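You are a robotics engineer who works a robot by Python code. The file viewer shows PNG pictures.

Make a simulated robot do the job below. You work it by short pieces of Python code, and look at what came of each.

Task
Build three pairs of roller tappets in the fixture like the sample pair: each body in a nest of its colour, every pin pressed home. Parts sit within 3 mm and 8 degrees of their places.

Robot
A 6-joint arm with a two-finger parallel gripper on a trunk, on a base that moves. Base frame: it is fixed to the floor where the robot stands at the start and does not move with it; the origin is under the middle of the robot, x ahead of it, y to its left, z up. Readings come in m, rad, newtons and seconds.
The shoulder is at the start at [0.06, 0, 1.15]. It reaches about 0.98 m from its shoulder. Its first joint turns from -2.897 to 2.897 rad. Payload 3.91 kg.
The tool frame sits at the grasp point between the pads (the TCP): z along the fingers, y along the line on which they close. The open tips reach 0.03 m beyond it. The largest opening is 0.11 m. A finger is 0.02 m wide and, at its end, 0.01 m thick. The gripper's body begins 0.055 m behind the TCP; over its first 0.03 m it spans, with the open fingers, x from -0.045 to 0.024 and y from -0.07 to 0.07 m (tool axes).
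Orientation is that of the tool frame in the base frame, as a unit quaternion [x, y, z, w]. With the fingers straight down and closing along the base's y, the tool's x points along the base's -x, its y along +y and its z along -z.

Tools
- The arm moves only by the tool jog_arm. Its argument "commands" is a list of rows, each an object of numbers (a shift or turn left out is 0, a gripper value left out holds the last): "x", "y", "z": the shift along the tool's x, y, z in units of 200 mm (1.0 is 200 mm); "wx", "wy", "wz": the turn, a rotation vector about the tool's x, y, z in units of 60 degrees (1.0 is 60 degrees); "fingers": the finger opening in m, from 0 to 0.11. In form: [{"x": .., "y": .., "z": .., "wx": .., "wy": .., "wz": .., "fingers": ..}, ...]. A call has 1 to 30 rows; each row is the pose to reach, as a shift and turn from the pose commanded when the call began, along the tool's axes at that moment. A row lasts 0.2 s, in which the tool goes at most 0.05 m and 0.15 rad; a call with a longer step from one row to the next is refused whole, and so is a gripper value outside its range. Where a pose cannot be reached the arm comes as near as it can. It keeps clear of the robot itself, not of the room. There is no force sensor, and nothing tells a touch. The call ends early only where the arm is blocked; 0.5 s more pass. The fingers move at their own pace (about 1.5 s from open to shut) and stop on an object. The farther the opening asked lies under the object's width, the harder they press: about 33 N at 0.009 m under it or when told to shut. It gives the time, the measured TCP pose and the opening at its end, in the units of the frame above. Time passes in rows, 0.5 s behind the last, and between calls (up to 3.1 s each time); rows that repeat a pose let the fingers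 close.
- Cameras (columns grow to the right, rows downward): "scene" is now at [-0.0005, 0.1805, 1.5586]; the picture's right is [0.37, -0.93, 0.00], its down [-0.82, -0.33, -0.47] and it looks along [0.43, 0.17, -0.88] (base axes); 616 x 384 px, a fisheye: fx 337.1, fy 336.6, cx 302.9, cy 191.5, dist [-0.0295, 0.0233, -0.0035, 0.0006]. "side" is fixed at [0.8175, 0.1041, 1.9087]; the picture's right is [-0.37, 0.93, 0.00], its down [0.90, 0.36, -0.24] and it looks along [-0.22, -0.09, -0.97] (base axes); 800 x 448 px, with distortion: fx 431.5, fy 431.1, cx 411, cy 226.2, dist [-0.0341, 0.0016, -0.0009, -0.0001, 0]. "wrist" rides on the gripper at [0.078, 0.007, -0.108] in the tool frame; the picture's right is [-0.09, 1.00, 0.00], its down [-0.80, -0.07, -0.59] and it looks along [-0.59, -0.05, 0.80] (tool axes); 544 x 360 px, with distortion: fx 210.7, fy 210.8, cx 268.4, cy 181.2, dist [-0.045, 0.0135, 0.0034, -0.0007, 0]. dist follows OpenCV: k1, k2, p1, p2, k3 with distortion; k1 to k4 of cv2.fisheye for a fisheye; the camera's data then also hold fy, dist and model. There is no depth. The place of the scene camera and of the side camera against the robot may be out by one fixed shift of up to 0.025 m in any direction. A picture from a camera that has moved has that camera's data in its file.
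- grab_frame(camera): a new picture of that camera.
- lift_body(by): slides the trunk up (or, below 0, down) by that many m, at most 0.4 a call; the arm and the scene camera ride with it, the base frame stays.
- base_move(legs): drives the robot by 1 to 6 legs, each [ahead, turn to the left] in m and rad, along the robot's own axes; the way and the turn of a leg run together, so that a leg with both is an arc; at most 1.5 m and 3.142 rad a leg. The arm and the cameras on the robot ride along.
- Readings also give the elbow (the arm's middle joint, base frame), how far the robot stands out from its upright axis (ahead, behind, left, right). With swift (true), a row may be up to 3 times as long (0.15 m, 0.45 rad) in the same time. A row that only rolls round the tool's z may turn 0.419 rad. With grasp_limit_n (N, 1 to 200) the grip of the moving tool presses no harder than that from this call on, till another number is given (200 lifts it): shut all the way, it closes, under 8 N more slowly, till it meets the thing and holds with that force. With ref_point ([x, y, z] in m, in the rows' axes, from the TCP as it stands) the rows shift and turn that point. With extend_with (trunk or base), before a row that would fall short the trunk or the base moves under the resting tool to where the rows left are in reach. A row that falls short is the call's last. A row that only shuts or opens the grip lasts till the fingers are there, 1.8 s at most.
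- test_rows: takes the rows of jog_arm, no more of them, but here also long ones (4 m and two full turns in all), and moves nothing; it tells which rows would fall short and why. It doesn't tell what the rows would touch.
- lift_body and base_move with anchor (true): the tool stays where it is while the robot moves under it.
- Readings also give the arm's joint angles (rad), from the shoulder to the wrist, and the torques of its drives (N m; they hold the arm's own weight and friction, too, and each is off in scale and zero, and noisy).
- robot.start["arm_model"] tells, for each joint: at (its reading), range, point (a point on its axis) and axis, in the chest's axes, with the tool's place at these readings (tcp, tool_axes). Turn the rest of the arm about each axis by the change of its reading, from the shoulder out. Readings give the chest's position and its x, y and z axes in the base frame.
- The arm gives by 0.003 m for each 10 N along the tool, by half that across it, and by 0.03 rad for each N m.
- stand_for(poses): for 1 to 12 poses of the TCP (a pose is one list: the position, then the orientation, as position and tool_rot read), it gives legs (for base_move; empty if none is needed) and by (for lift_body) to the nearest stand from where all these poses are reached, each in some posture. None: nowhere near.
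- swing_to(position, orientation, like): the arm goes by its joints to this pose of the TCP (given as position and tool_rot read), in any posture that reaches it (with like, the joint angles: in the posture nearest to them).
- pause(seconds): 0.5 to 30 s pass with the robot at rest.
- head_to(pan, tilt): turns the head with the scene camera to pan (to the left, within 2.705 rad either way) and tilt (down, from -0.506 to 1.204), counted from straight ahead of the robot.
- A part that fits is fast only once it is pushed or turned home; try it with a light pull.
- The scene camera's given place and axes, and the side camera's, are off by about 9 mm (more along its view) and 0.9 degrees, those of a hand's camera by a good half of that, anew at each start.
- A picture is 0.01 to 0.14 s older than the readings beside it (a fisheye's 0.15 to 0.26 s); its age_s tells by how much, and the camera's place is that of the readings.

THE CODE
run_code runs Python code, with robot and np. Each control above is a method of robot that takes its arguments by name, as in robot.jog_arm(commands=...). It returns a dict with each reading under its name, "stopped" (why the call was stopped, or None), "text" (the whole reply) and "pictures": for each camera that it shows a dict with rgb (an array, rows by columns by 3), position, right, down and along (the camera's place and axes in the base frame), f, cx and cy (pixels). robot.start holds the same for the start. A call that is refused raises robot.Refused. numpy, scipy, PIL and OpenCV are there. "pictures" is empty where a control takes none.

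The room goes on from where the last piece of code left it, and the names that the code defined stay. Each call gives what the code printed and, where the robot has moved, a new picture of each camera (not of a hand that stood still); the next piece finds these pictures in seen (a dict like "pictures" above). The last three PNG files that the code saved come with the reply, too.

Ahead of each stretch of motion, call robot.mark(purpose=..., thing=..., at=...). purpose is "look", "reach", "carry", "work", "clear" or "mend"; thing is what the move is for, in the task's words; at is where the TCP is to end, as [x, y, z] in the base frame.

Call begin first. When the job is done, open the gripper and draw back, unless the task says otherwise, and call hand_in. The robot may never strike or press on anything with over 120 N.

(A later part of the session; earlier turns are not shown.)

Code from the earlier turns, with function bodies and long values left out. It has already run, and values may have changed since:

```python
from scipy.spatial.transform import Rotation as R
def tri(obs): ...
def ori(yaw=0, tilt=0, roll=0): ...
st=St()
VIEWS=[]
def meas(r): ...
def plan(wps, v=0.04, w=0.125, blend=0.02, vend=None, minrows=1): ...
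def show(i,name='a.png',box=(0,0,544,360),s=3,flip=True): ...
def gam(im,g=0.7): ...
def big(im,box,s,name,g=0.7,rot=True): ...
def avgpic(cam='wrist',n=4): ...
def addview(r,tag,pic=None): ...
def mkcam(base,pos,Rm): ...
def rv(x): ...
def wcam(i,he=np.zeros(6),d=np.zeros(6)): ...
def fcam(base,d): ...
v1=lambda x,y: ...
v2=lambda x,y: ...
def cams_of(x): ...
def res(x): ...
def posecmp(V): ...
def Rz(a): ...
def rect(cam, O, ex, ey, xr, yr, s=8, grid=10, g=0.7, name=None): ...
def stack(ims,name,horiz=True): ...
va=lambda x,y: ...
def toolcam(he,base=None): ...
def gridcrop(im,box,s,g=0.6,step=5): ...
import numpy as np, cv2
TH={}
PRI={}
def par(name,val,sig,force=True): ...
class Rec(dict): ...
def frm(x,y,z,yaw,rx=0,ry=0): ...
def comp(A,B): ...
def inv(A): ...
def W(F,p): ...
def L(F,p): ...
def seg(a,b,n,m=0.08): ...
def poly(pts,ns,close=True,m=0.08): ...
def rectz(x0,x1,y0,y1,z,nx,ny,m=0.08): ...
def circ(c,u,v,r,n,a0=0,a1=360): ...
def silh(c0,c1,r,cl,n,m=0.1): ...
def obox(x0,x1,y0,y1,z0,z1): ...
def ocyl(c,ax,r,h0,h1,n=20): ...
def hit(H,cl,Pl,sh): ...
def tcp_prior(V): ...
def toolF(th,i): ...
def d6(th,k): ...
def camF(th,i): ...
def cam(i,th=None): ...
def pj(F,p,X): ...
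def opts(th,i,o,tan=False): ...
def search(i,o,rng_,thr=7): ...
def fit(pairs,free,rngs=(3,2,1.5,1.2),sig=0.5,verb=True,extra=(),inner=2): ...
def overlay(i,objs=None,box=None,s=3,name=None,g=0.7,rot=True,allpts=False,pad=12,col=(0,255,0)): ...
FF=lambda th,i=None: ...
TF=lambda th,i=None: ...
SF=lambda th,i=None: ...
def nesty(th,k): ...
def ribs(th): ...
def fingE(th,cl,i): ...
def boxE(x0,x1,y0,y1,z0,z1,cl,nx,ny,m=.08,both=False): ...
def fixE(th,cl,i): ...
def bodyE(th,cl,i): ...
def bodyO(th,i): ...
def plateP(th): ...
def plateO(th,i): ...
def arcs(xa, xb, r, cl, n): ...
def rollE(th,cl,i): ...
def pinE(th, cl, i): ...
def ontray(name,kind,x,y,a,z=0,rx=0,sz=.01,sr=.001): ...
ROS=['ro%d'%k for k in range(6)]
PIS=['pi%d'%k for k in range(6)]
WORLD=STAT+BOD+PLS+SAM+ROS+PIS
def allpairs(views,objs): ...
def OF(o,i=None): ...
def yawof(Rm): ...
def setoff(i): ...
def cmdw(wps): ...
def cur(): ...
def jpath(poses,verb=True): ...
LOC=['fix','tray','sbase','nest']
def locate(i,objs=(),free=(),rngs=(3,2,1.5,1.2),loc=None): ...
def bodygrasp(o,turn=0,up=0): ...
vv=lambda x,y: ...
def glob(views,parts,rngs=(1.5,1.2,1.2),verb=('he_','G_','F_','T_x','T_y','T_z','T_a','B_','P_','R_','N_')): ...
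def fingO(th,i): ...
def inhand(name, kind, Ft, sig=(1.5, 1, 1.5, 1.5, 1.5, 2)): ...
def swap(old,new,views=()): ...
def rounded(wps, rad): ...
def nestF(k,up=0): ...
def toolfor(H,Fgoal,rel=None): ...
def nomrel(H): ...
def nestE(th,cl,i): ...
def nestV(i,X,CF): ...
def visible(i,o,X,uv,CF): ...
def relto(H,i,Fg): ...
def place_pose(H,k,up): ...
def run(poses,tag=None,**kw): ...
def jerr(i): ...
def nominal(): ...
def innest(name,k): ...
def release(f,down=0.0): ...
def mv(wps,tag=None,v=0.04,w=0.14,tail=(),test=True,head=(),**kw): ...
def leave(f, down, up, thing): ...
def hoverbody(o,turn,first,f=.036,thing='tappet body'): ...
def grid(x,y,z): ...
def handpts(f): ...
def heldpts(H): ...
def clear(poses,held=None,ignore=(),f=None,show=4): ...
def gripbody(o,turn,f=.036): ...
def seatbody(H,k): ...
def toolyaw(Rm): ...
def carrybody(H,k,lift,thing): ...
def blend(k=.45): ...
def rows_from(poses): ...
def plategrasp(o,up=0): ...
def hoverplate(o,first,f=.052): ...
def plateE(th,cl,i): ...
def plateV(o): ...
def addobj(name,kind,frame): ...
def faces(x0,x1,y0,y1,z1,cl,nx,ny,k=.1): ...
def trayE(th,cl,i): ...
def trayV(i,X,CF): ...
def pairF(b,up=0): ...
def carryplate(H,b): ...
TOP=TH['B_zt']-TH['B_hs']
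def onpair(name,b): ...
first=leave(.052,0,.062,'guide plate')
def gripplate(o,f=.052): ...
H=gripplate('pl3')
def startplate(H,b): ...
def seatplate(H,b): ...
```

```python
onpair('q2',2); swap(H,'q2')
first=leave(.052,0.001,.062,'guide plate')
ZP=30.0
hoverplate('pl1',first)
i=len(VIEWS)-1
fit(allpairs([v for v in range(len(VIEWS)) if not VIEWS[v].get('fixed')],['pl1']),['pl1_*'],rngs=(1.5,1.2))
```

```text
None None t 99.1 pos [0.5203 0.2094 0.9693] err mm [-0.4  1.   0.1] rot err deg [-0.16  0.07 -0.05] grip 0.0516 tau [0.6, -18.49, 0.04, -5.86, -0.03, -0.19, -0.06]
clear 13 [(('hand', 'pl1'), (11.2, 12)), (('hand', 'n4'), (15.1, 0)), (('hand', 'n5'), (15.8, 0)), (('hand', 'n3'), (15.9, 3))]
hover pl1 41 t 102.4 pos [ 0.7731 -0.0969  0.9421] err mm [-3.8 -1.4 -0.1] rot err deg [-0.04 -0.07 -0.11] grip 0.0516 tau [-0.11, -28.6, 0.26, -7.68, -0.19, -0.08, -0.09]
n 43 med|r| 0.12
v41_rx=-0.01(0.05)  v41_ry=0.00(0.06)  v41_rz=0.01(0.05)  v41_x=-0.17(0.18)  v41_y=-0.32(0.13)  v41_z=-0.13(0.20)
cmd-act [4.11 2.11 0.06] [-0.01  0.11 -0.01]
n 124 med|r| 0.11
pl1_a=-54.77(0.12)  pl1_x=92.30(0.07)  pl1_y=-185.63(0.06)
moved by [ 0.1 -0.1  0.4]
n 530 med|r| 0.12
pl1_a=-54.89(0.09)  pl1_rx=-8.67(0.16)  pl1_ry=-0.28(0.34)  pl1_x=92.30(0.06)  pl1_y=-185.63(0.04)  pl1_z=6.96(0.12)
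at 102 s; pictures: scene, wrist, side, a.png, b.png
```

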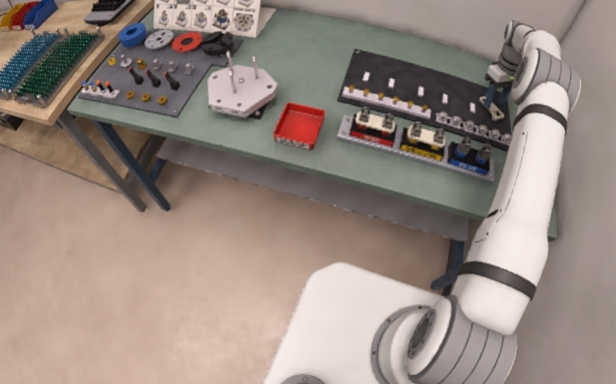

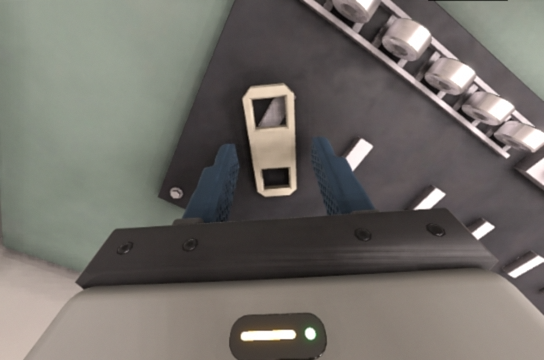

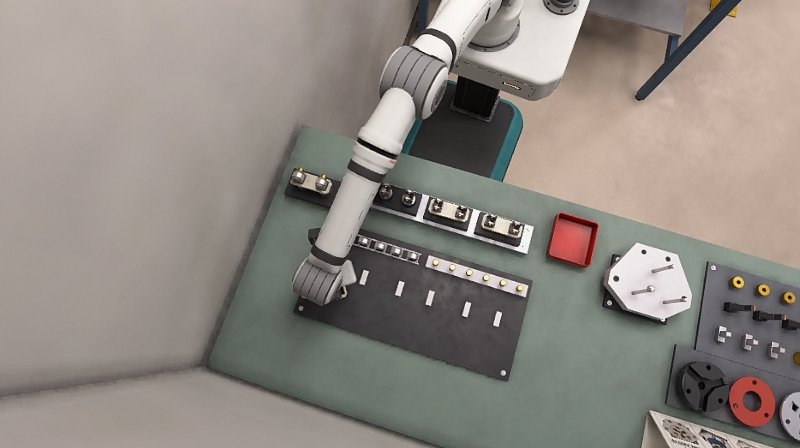

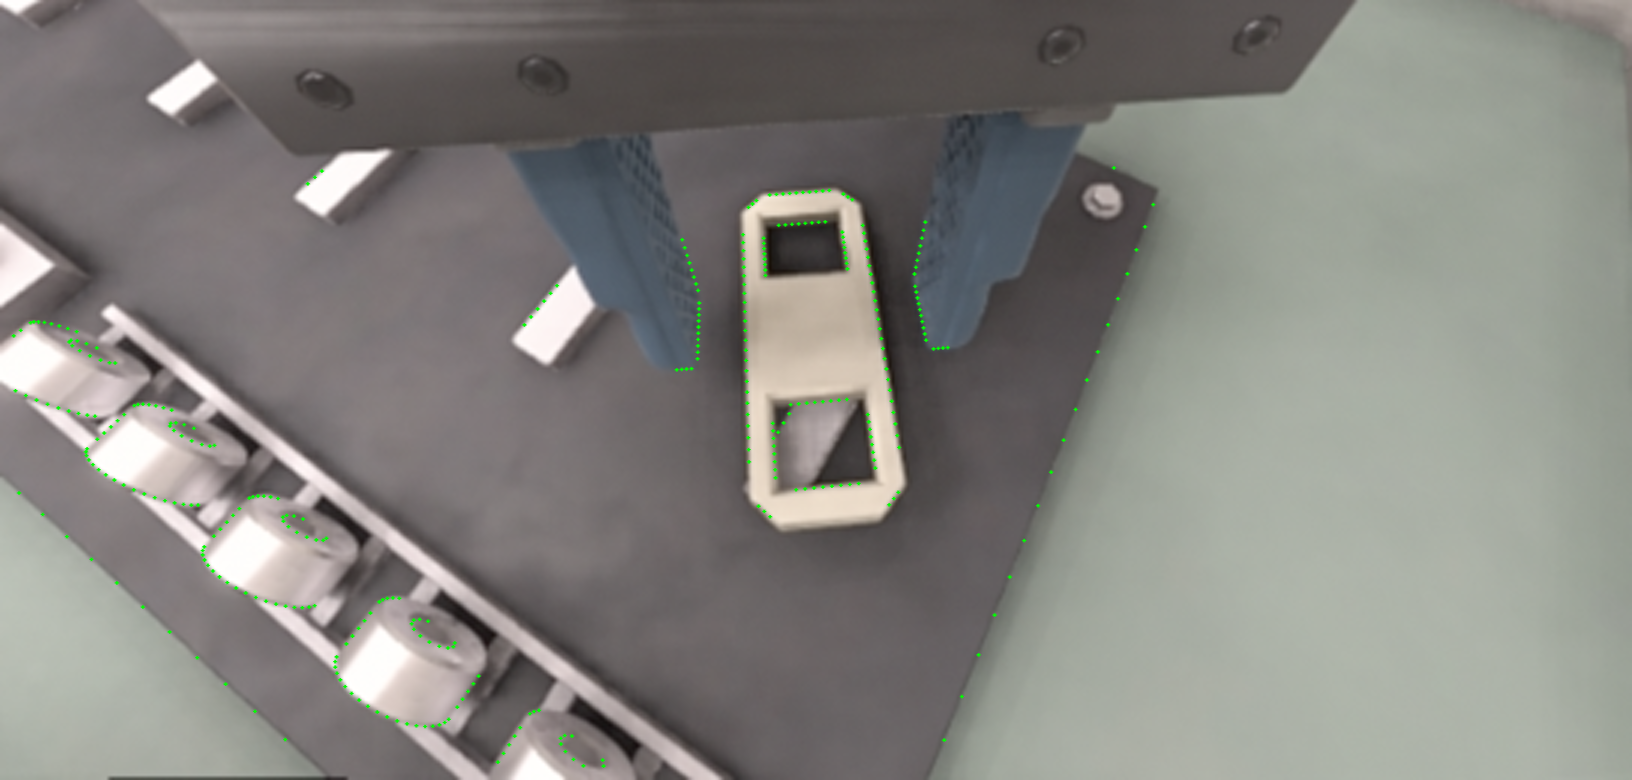

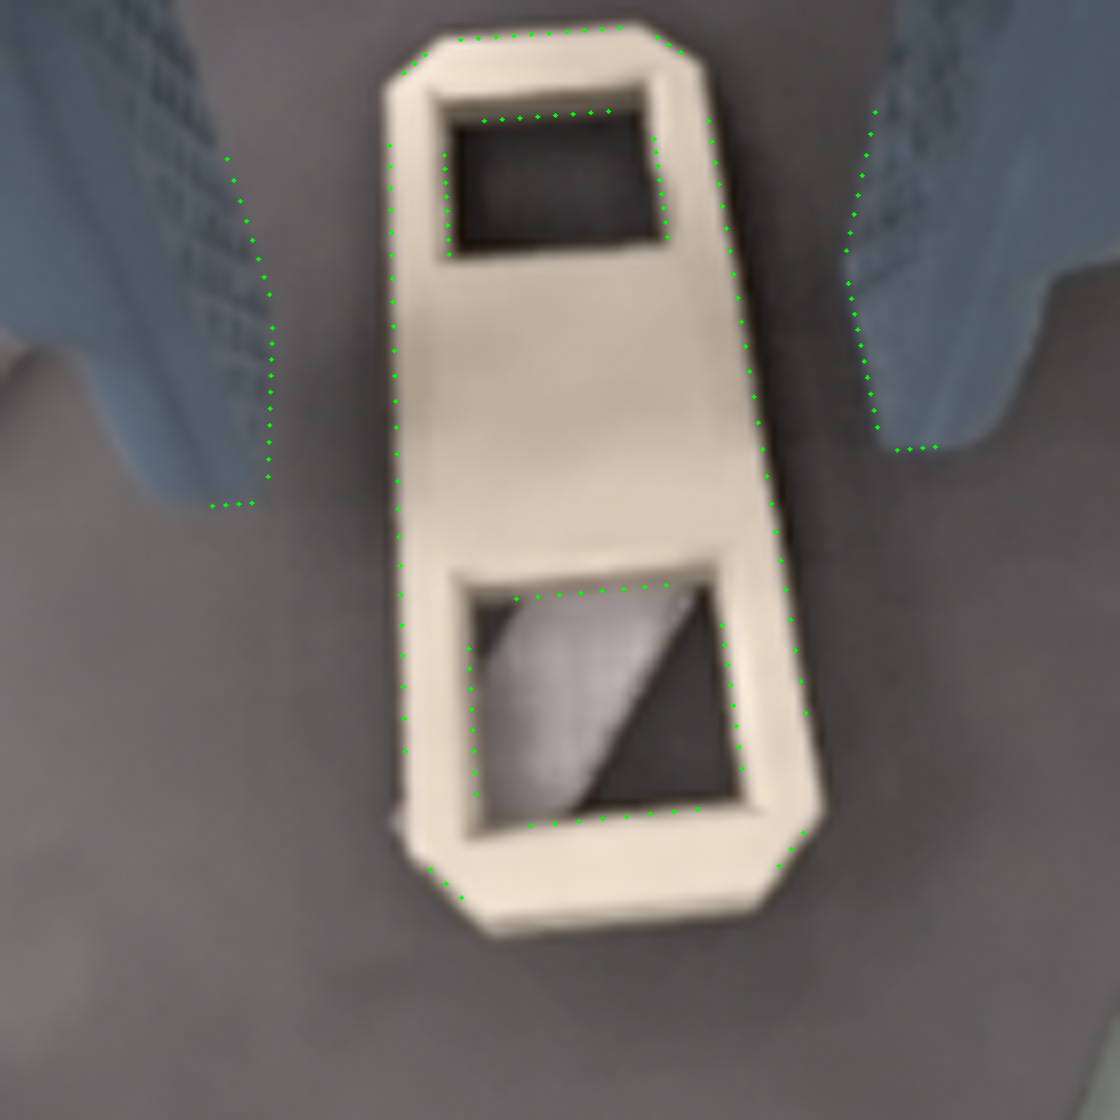

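```python
H=gripplate('pl1')
if 0.030<st.last['grip_width']<0.036: carryplate(H,0)
```

```text
grip pl1 42 t 104.5 pos [ 0.7754 -0.0969  0.9229] err mm [-1.2 -0.4 -1.3] rot err deg [-0.34 -0.1  -0.19] grip 0.033 tau [0.76, -28.09, -0.43, -7.99, -0.1, 0.04, -0.06]
n 55 med|r| 0.14
v42_rx=-0.00(0.05)  v42_ry=0.05(0.05)  v42_rz=-0.00(0.05)  v42_x=-0.48(0.12)  v42_y=-0.22(0.11)  v42_z=0.31(0.15)
cmd-act [2.04 1.36 0.57] [ 0.24 -0.04  0.19]
plate in tool, if unmoved [ 0.6311  0.5775 29.6114] [0.2371 0.0912 0.2075]
n 105 med|r| 0.13
Hpl1_a=0.23(0.11)  Hpl1_rx=0.59(0.27)  Hpl1_ry=-0.01(0.54)  Hpl1_x=-0.05(0.06)  Hpl1_y=0.37(0.16)  Hpl1_z=0.34(0.30)
clear 11 [(('held', 'n1'), (6.7, 10)), (('held', 'n0'), (7.3, 10)), (('hand', 'n1'), (13.4, 10)), (('hand', 'n0'), (14.2, 10))]
hover pair0 43 t 107.4 pos [ 0.5403 -0.036   1.0057] err mm [-1.5  2.9 -0.6] rot err deg [-0.15  0.25 -0.07] grip 0.033 tau [0.15, -17.08, -0.06, -6.65, -0.05, -0.24, -0.05]
n 177 med|r| 0.14
v43_rx=-0.01(0.05)  v43_ry=-0.07(0.04)  v43_rz=0.02(0.03)  v43_x=0.19(0.10)  v43_y=-0.60(0.12)  v43_z=0.47(0.19)
cmd-act [ 1.6  -1.44 -0.27] [ 0.17 -0.17  0.04]
n 211 med|r| 0.20
Hpl1_a=0.36(0.08)  Hpl1_rx=0.81(0.23)  Hpl1_ry=-0.02(0.47)  Hpl1_x=-0.07(0.04)  Hpl1_y=0.45(0.14)  Hpl1_z=0.13(0.26)
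n 782 med|r| 0.26
n0_a=1.27(1.06)  n0_rx=-0.06(0.34)  n0_ry=-0.18(0.28)  n0_x=0.20(0.28)  n0_y=0.22(0.27)  n0_z=0.38(0.19)  n1_a=0.06(0.15)  n1_rx=-0.09(0.11)  n1_ry=-0.03(0.12)  n1_x=-0.44(0.13)  n1_y=-0.01(0.10)  n1_z=0.73(0.07)
(array([-0.49,  1.77,  7.05]), array([ 0.06,  0.18, -0.14]))
at 107 s; pictures: scene, wrist, side, c.png, a.png, b.png
```

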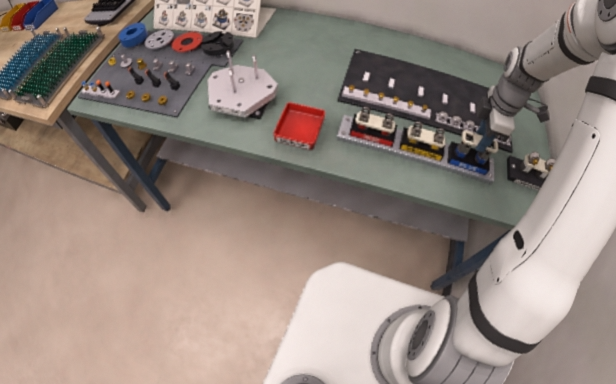

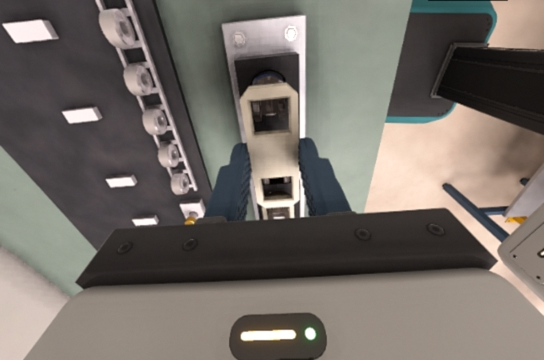

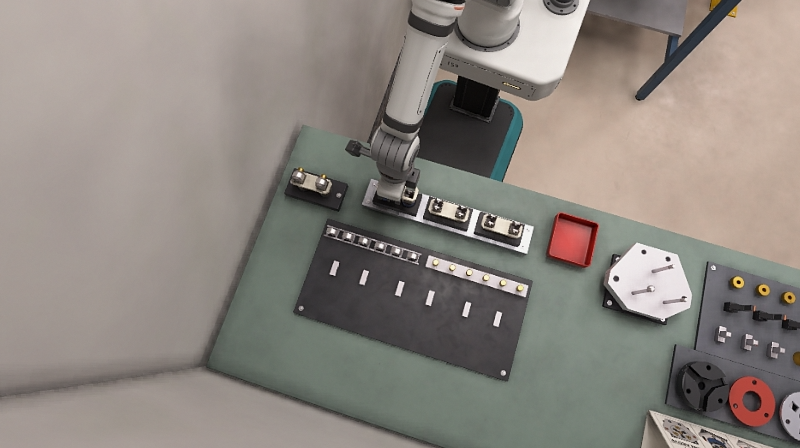

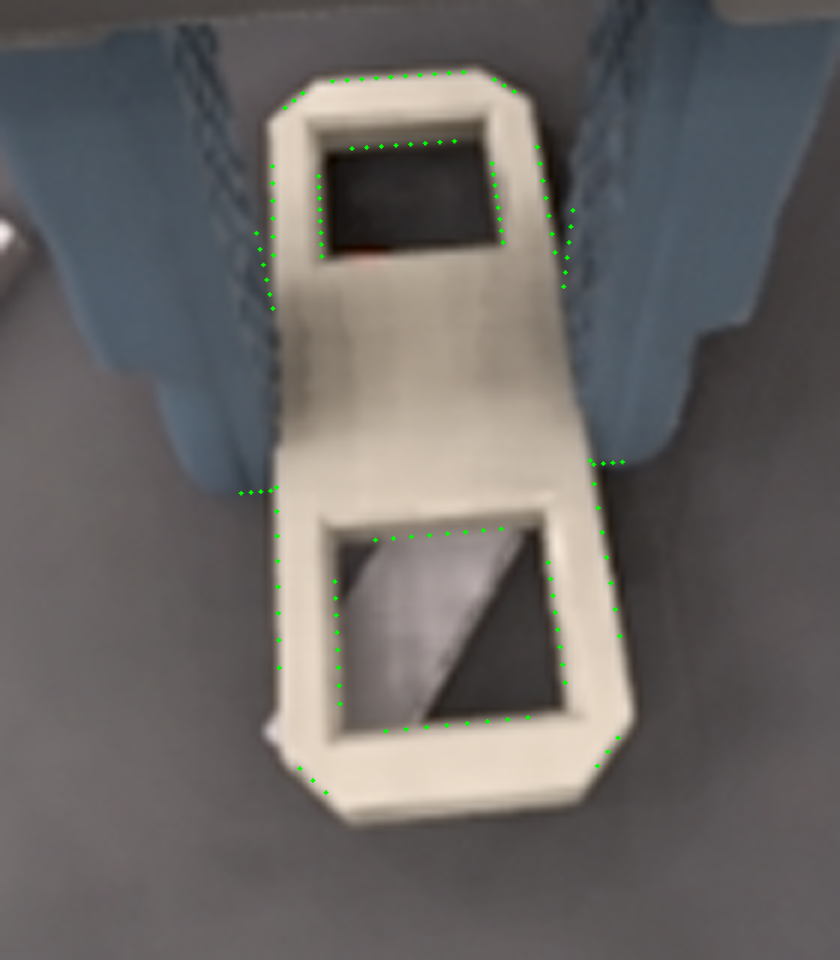

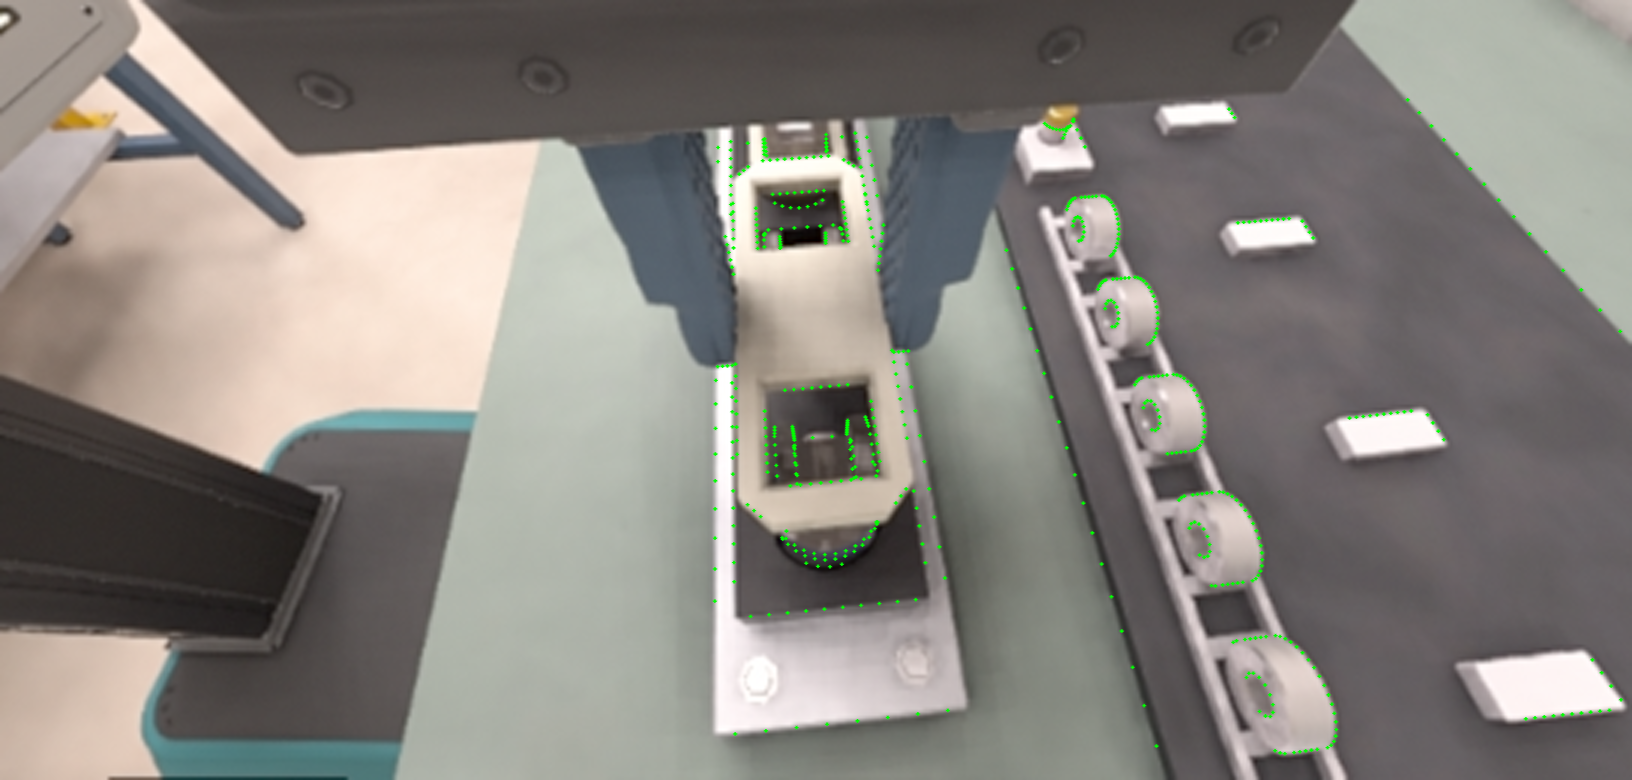

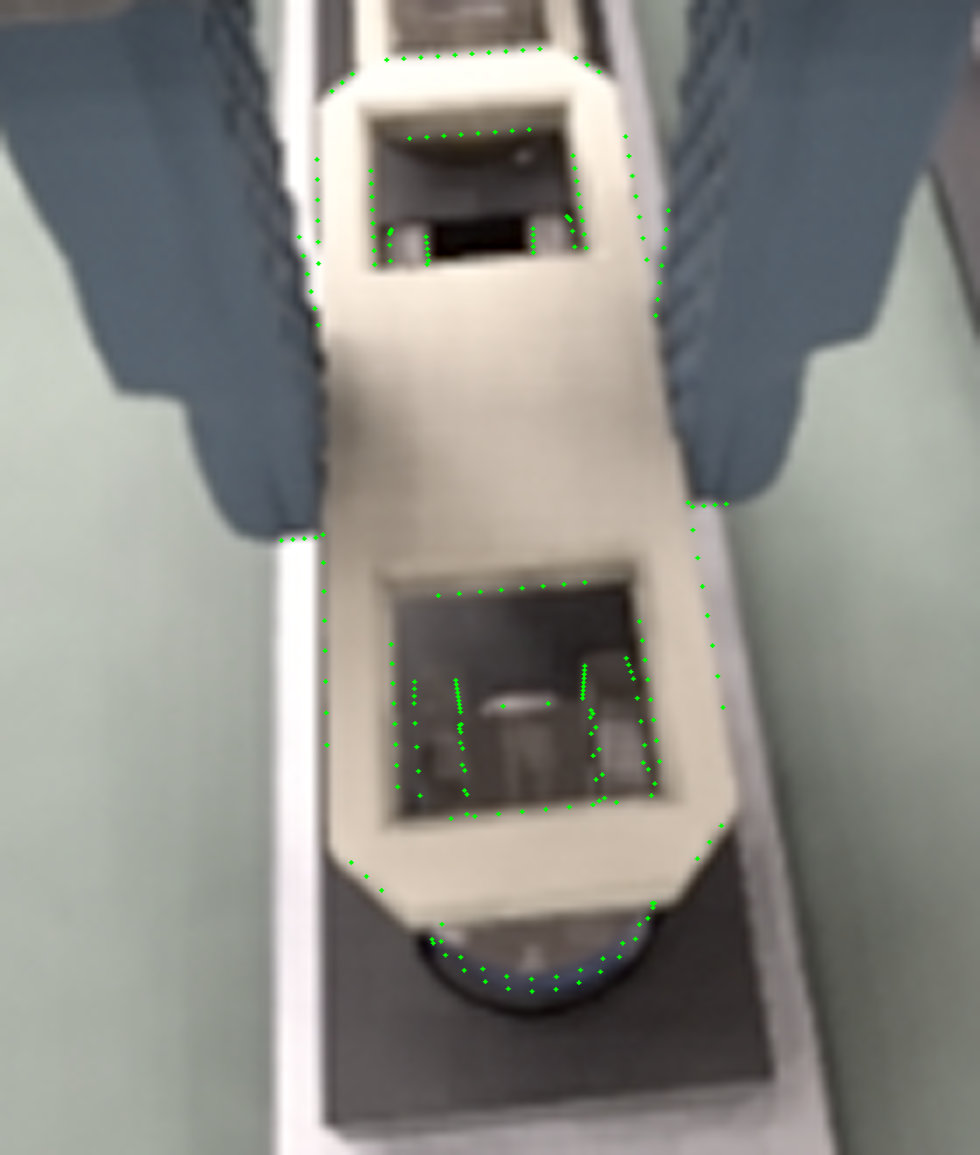

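```python
if startplate(H,0): seatplate(H,0)
big(VIEWS[41]['pic']['rgb'],(320,0,544,170),7,'a.png')
```

```text
start pair0 44 t 108.8 pos [ 0.5411 -0.0393  0.9967] err mm [-1.   0.8  1.2] rot err deg [-0.16  0.   -0.21] grip 0.033 tau [0.21, -17.16, -0.25, -6.19, 0.08, -0.26, -0.09]
n 153 med|r| 0.13
v44_rx=0.00(0.05)  v44_ry=-0.01(0.04)  v44_rz=-0.01(0.03)  v44_x=-0.32(0.10)  v44_y=-0.20(0.11)  v44_z=0.06(0.20)
cmd-act [ 1.4   0.15 -1.14] [0.18 0.02 0.15]
n 103 med|r| 0.26
Hpl1_a=0.29(0.13)  Hpl1_rx=0.67(0.32)  Hpl1_ry=-0.31(0.57)  Hpl1_x=0.00(0.06)  Hpl1_y=0.44(0.19)  Hpl1_z=0.20(0.35)
change [ 0.08 -0.    0.07 -0.14 -0.29 -0.07] (array([ 0.02, -0.78, -2.87]), array([ 0.56, -0.4 , -0.19]))
seat pair0 45 t 110.4 pos [ 0.5405 -0.0391  0.9661] err mm [-1.6  0.3 -0.1] rot err deg [-0.29 -0.02  0.05] grip 0.033 tau [0.16, -18.36, -0.01, -5.04, 0.14, -0.14, -0.18]
n 122 med|r| 0.16
v45_rx=0.01(0.05)  v45_ry=-0.03(0.04)  v45_rz=-0.00(0.03)  v45_x=0.31(0.09)  v45_y=-0.38(0.09)  v45_z=0.26(0.18)
cmd-act [ 0.86 -0.26 -0.88] [ 0.23  0.05 -0.12]
(array([ 0.51,  0.35, -0.39]), array([ 0.55, -0.33,  0.23]))
at 110 s; pictures: scene, wrist, side, b.png, c.png, a.png
```

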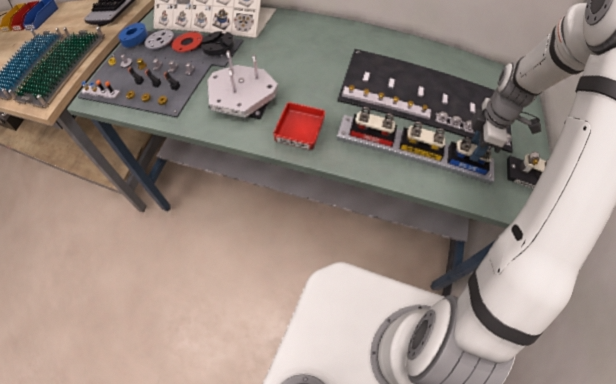

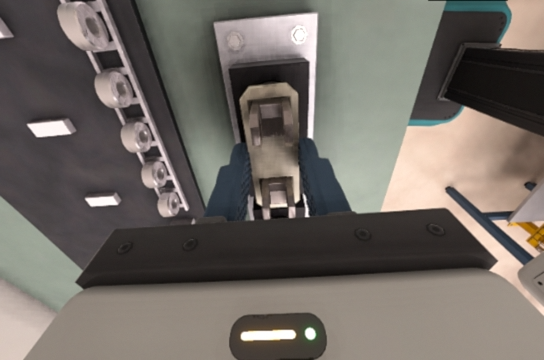

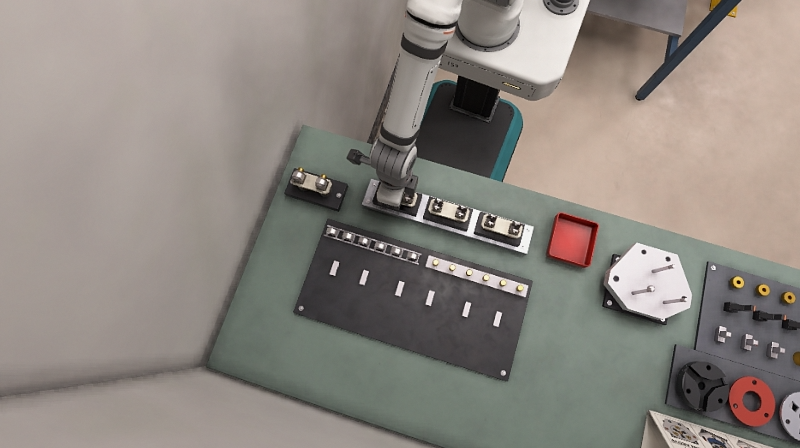

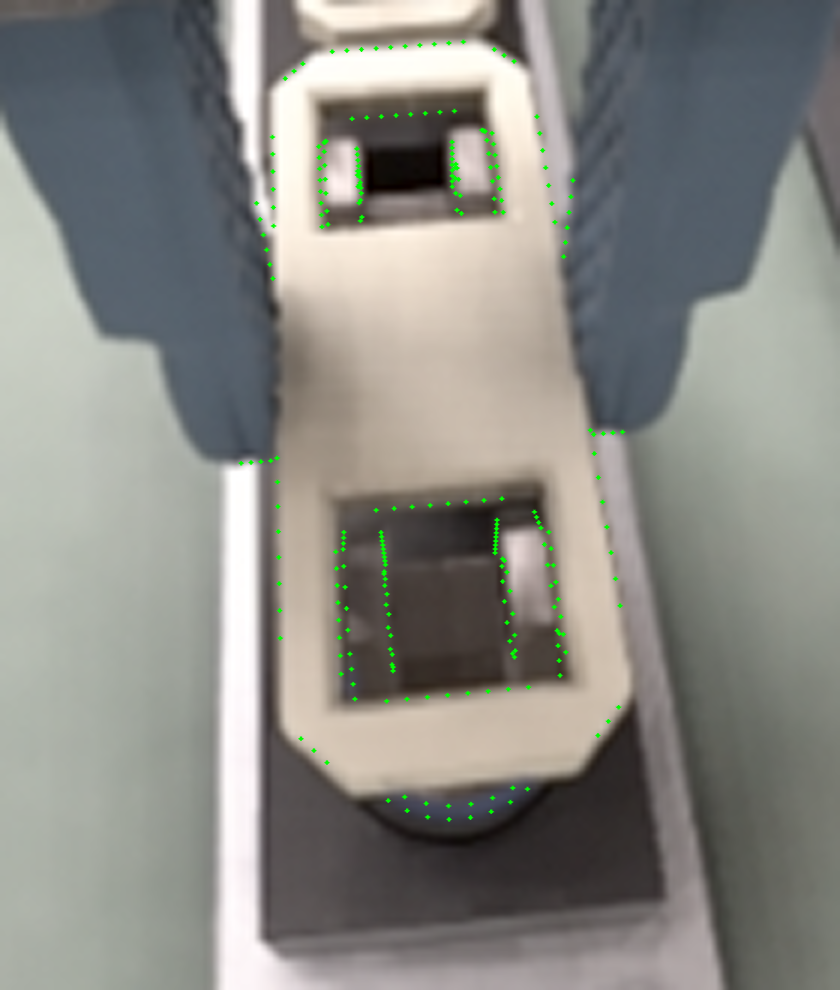

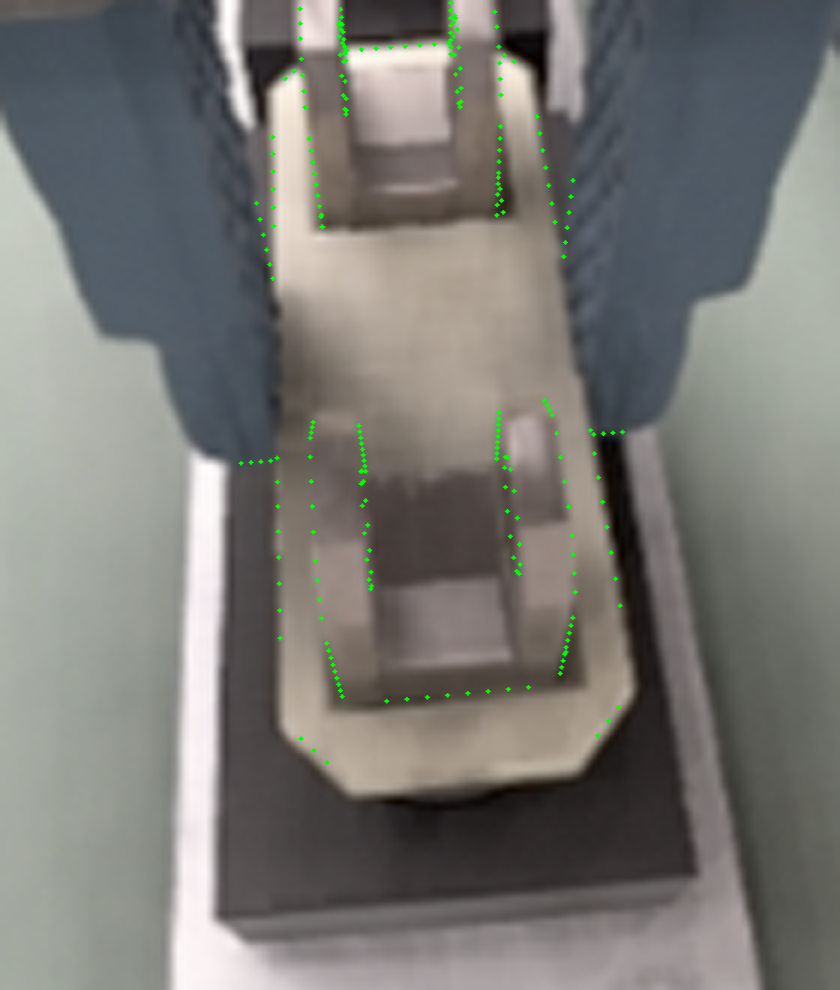

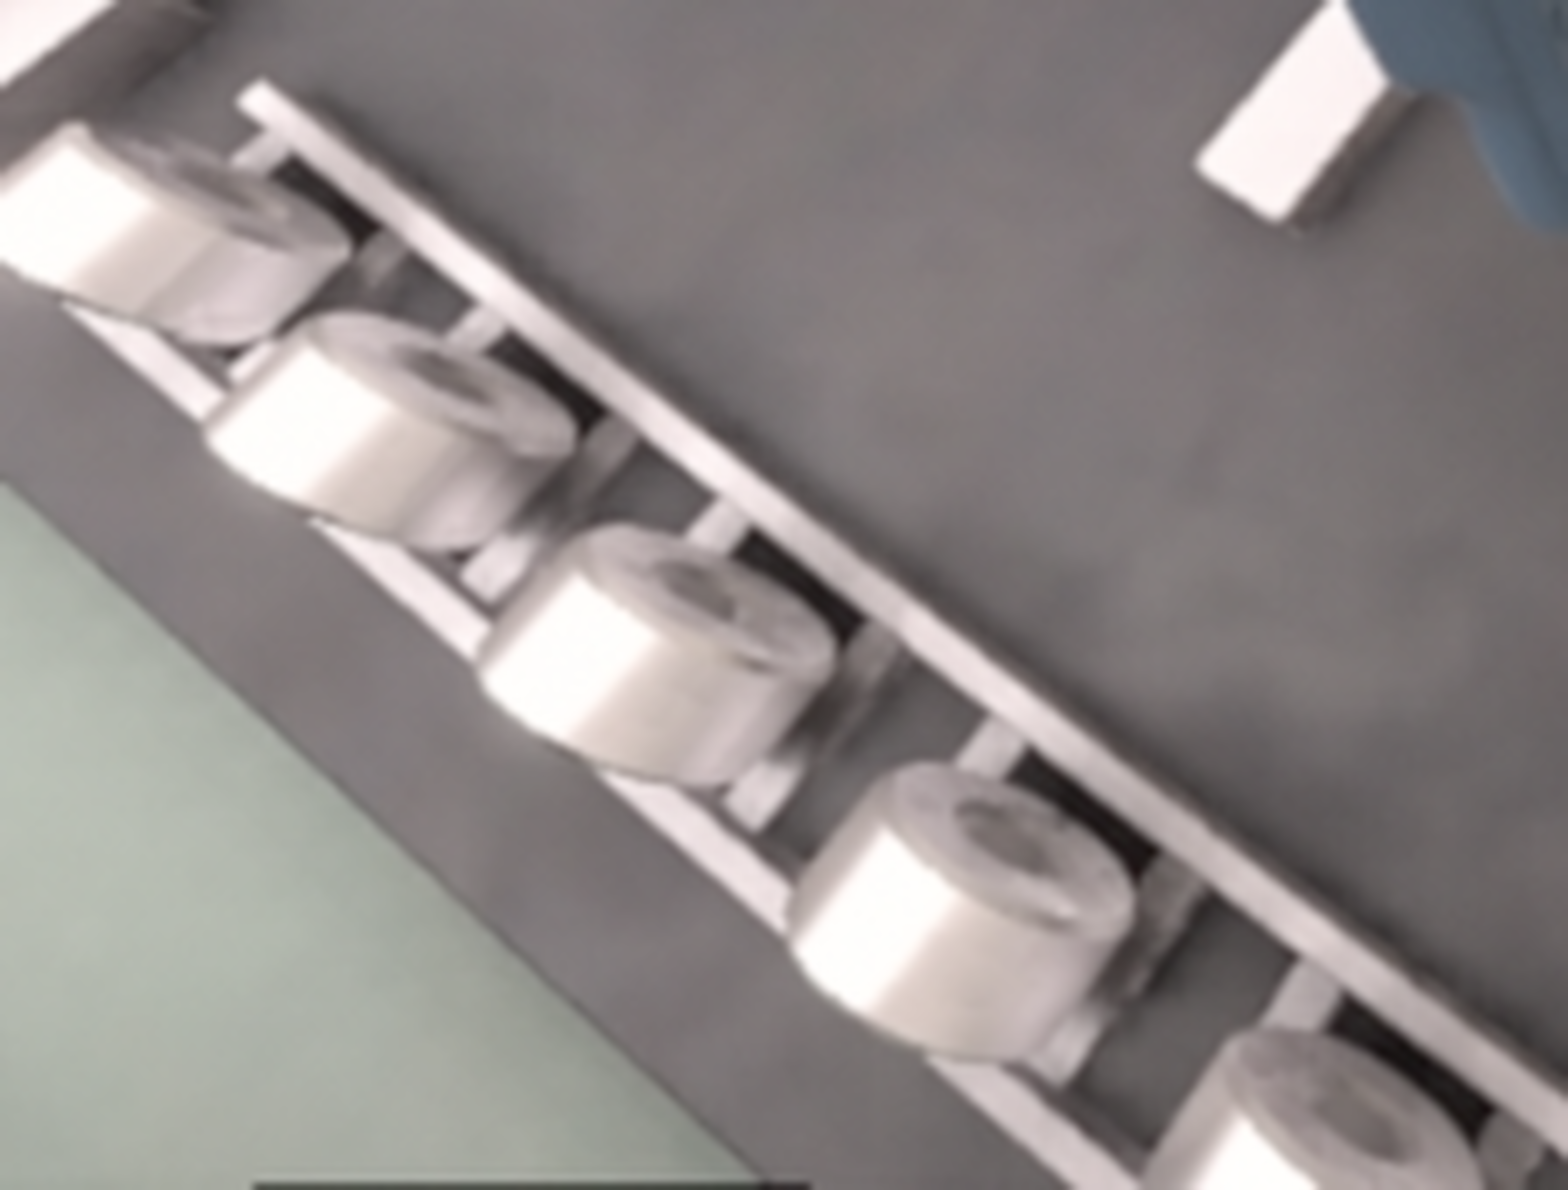

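```python
onpair('q0',0); swap(H,'q0')
# height of the roller rack's rail, from its end corner in two views
A=tri([(cam(41),(544-(255+.5)/7-.5,170-(95+.5)/7-.5)),(cam(31),vv(218,513)),(cam(21),vv(1192,415))]); print(L(TF(TH),A[0]),A[1])
ZR=26.5
for k in range(6):
    for a,s_ in(('x',1.5),('y',1),('z',.2),('a',3)): PRI['ro%d_%s'%(k,a)]=(0,s_)
WV=[v for v in range(len(VIEWS)) if not VIEWS[v].get('fixed')]
fit(allpairs(WV,ROS),['ro*','R_*'],rngs=(1.5,1.2))
def rollgrasp(o,up=0):
    F=OF(o); return W(F,[0,0,ZR+up]),ori(TH['T_a'])
def hoverroll(o,first,f=.030):
    p,Rm=rollgrasp(o,24); nominal(); c=first[0]; d=p-c; d[2]=0; u=d/np.linalg.norm(d); Rc=first[1]
    Rmid=Rc@R.from_rotvec(R.from_matrix(Rc.T@Rm).as_rotvec()*.4).as_matrix()
    wp=rounded([first,(c+u*.045,Rmid,f),(p+[0,0,.025],Rm,f),(p,Rm,f,.02)],[.012,.02,.015])
    c=clear(plan(cmdw(wp),.04,.14)[1:])
    if min(v[0] for v in c.values())<1.5: raise RuntimeError('too near')
    robot.mark(purpose='reach',thing='roller',at=rollgrasp(o)[0].tolist())
    mv(wp,'hover '+o); i=len(VIEWS)-1; locate(i,loc=LOC+[r for r in ROS+PIS if r in WORLD])
    old=[TH[o+k] for k in('_x','_y','_a')]
    for k,v in zip(('_x','_y','_a'),old): PRI[o+k]=(v,2)
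    fit([(i,o)],[o+'_x',o+'_y',o+'_a'],rngs=(3,2,1.5,1.2)); print('moved by',np.round(np.array([TH[o+k] for k in('_x','_y','_a')])-old,1))
    overlay(i,name='a.png'); overlay(i,[r for r in ROS if r in WORLD]+['fing'],box=(195,85,355,190),s=8,name='b.png')
setoff(45)
first=leave(.052,0,.058,'guide plate')
hoverroll('ro5',first)
```

```text
[  0.9335 -13.1161   5.0415] [array([0.2, 0.2]), array([-0. , -0.3]), array([ 0.1, -0. ])]
n 3936 med|r| 0.21
R_b=5.05(0.03)  R_r=12.92(0.02)  R_w=5.31(0.02)  ro0_a=-0.25(0.26)  ro0_x=-0.03(0.03)  ro0_y=-0.02(0.03)  ro0_z=-0.03(0.04)  ro1_a=-0.12(0.24)  ro1_x=-0.01(0.03)  ro1_y=0.03(0.03)  ro1_z=-0.06(0.05)  ro2_a=0.39(0.27)  ro2_x=0.07(0.03)  ro2_y=0.03(0.03)  ro2_z=-0.04(0.05)  ro3_a=-0.12(0.35)  ro3_x=0.05(0.04)  ro3_y=0.11(0.04)  ro3_z=-0.09(0.06)  ro4_a=-0.17(0.47)  ro4_x=-0.10(0.06)  ro4_y=0.03(0.05)  ro4_z=0.04(0.07)  ro5_a=-0.20(0.65)  ro5_x=-0.04(0.10)  ro5_y=0.03(0.11)  ro5_z=-0.12(0.11)
None None t 111.1 pos [ 0.5407 -0.0392  0.9658] err mm [-1.4  0.2 -0.4] rot err deg [0.28 0.09 0.13] grip 0.052 tau [0.73, -18.13, -0.35, -5.42, 0.09, -0.2, -0.11]
clear 14 [(('hand', 'ro4'), (11.8, 13)), (('hand', 'ro5'), (13.1, 13)), (('hand', 'n0'), (15.4, 6)), (('hand', 'n1'), (15.6, 0))]
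hover ro5 46 t 114.5 pos [ 0.6728 -0.1549  0.9503] err mm [ 0.4 -1.2 -0.5] rot err deg [-0.23  0.1  -0.06] grip 0.0297 tau [0.37, -24.32, 0.04, -6.54, -0.03, -0.24, -0.08]
n 286 med|r| 0.17
v46_rx=0.01(0.04)  v46_ry=-0.01(0.05)  v46_rz=-0.02(0.03)  v46_x=0.05(0.08)  v46_y=-0.02(0.08)  v46_z=0.35(0.12)
cmd-act [-0.44  1.55 -0.51] [ 0.23 -0.12  0.06]
n 45 med|r| 0.19
ro5_a=0.53(1.10)  ro5_x=0.04(0.11)  ro5_y=0.27(0.13)
moved by [0.1 0.2 0.7]
at 114 s; pictures: scene, wrist, side, a.png, b.png
```

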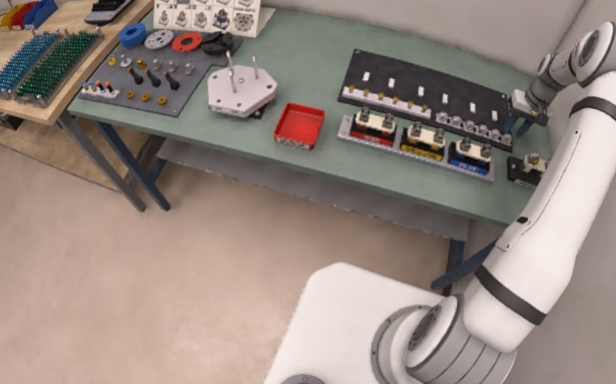

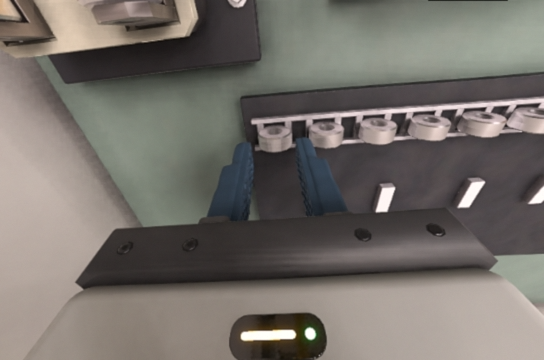

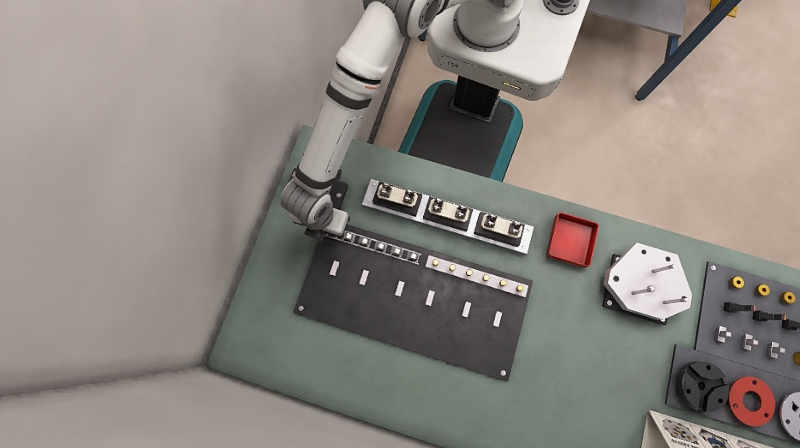

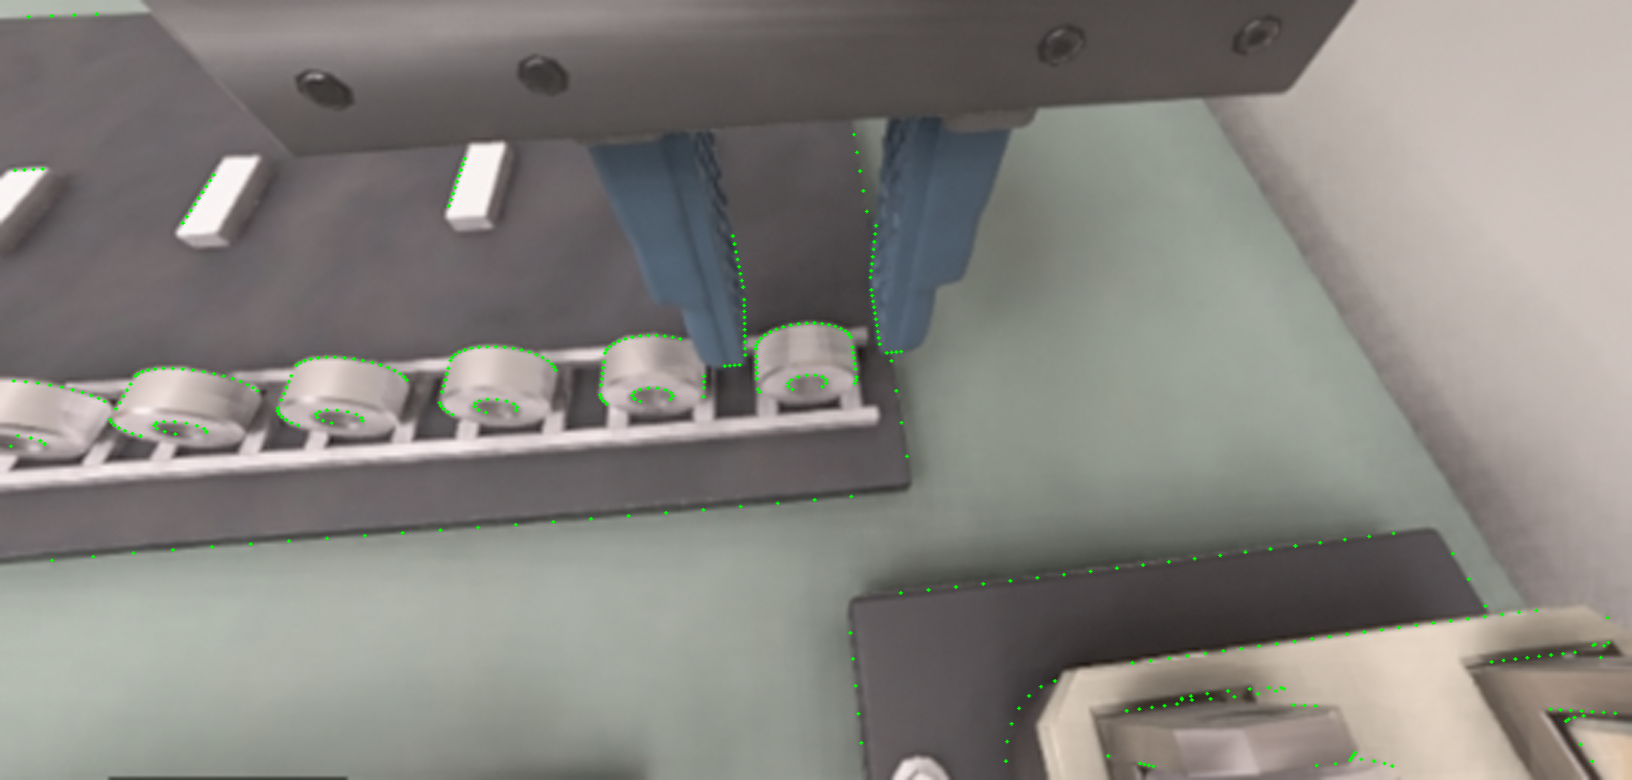

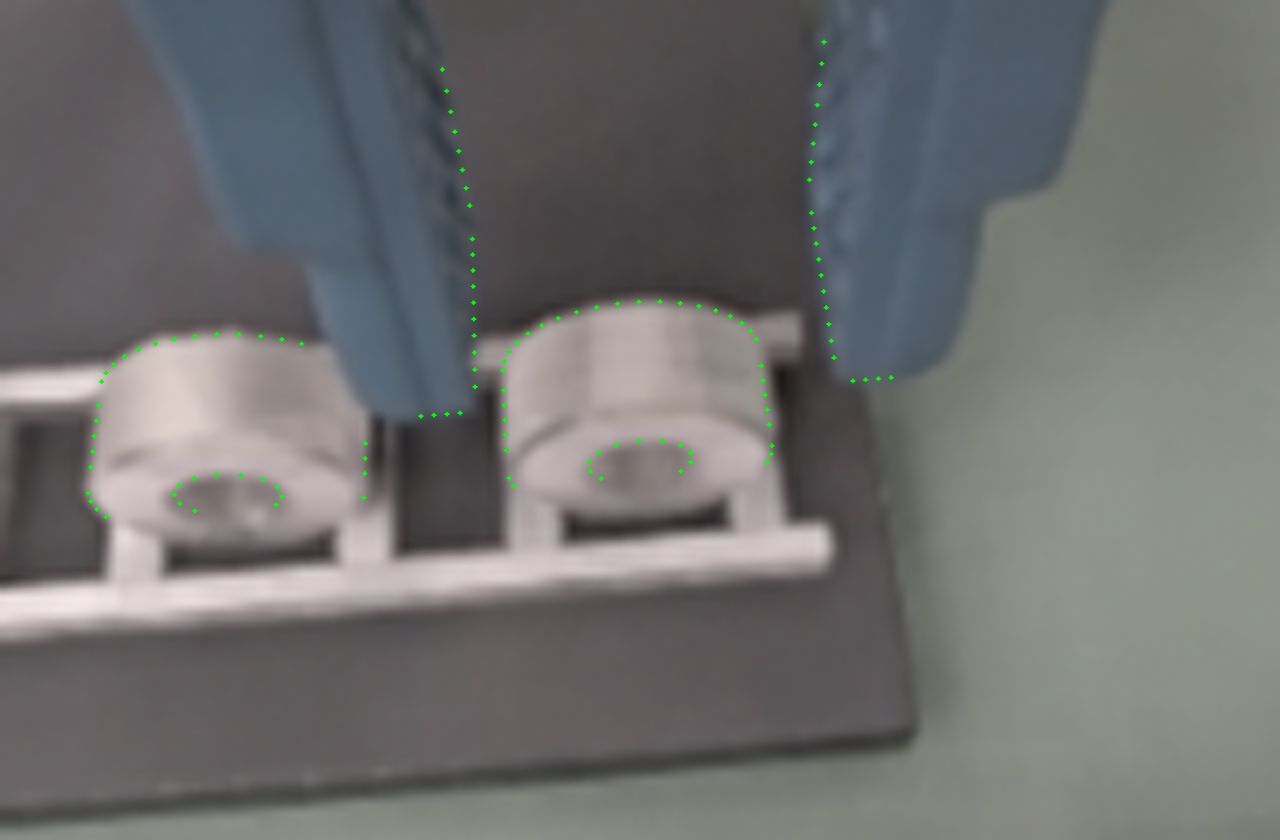

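```python
ZR=26.0
def griproll(o,f=.030):
    p,Rm=rollgrasp(o); blend(.55)
    mv([(p+[0,0,.014],Rm,f,.01),(p,Rm,f,.01)],'grip '+o,tail=[0.0]); i=len(VIEWS)-1; locate(i,loc=LOC+[r for r in ROS+PIS if r in WORLD and r!=o])
    H='H'+o; Ft=comp(inv(toolF(TH,i)),OF(o)); print('roller in tool, if unmoved',Ft[1]*1e3)
    l=Ft[1].copy(); l[1]=0
    inhand(H,'roll',(ori(0).T,l),(.7,.5,.4,.01,.7,.7)); swap(o,H,[i]); fit([(i,H)],[H+'_*'],rngs=(2,1.5,1.2))
    overlay(i,[H,'fing'],box=(225,100,325,190),s=10,name='c.png'); return H
H=griproll('ro5')
```

```text
grip ro5 47 t 116.1 pos [ 0.6705 -0.1526  0.9277] err mm [-1.1  0.2  1.7] rot err deg [-0.12 -0.05 -0.09] grip 0.0246 tau [-0.22, -24.17, -0.02, -6.41, 0.1, -0.08, -0.09]
n 193 med|r| 0.17
v47_rx=-0.03(0.04)  v47_ry=-0.00(0.06)  v47_rz=-0.01(0.03)  v47_x=-0.03(0.07)  v47_y=-0.10(0.10)  v47_z=-0.48(0.10)
cmd-act [ 1.04  0.2  -1.03] [0.09 0.02 0.02]
roller in tool, if unmoved [-0.6776 -0.864  26.7922]
n 25 med|r| 0.11
Hro5_a=-0.01(0.67)  Hro5_rx=0.00(0.01)  Hro5_ry=0.05(0.68)  Hro5_x=0.33(0.27)  Hro5_y=0.07(0.16)  Hro5_z=0.08(0.36)
at 116 s; pictures: scene, wrist, side, c.png
```

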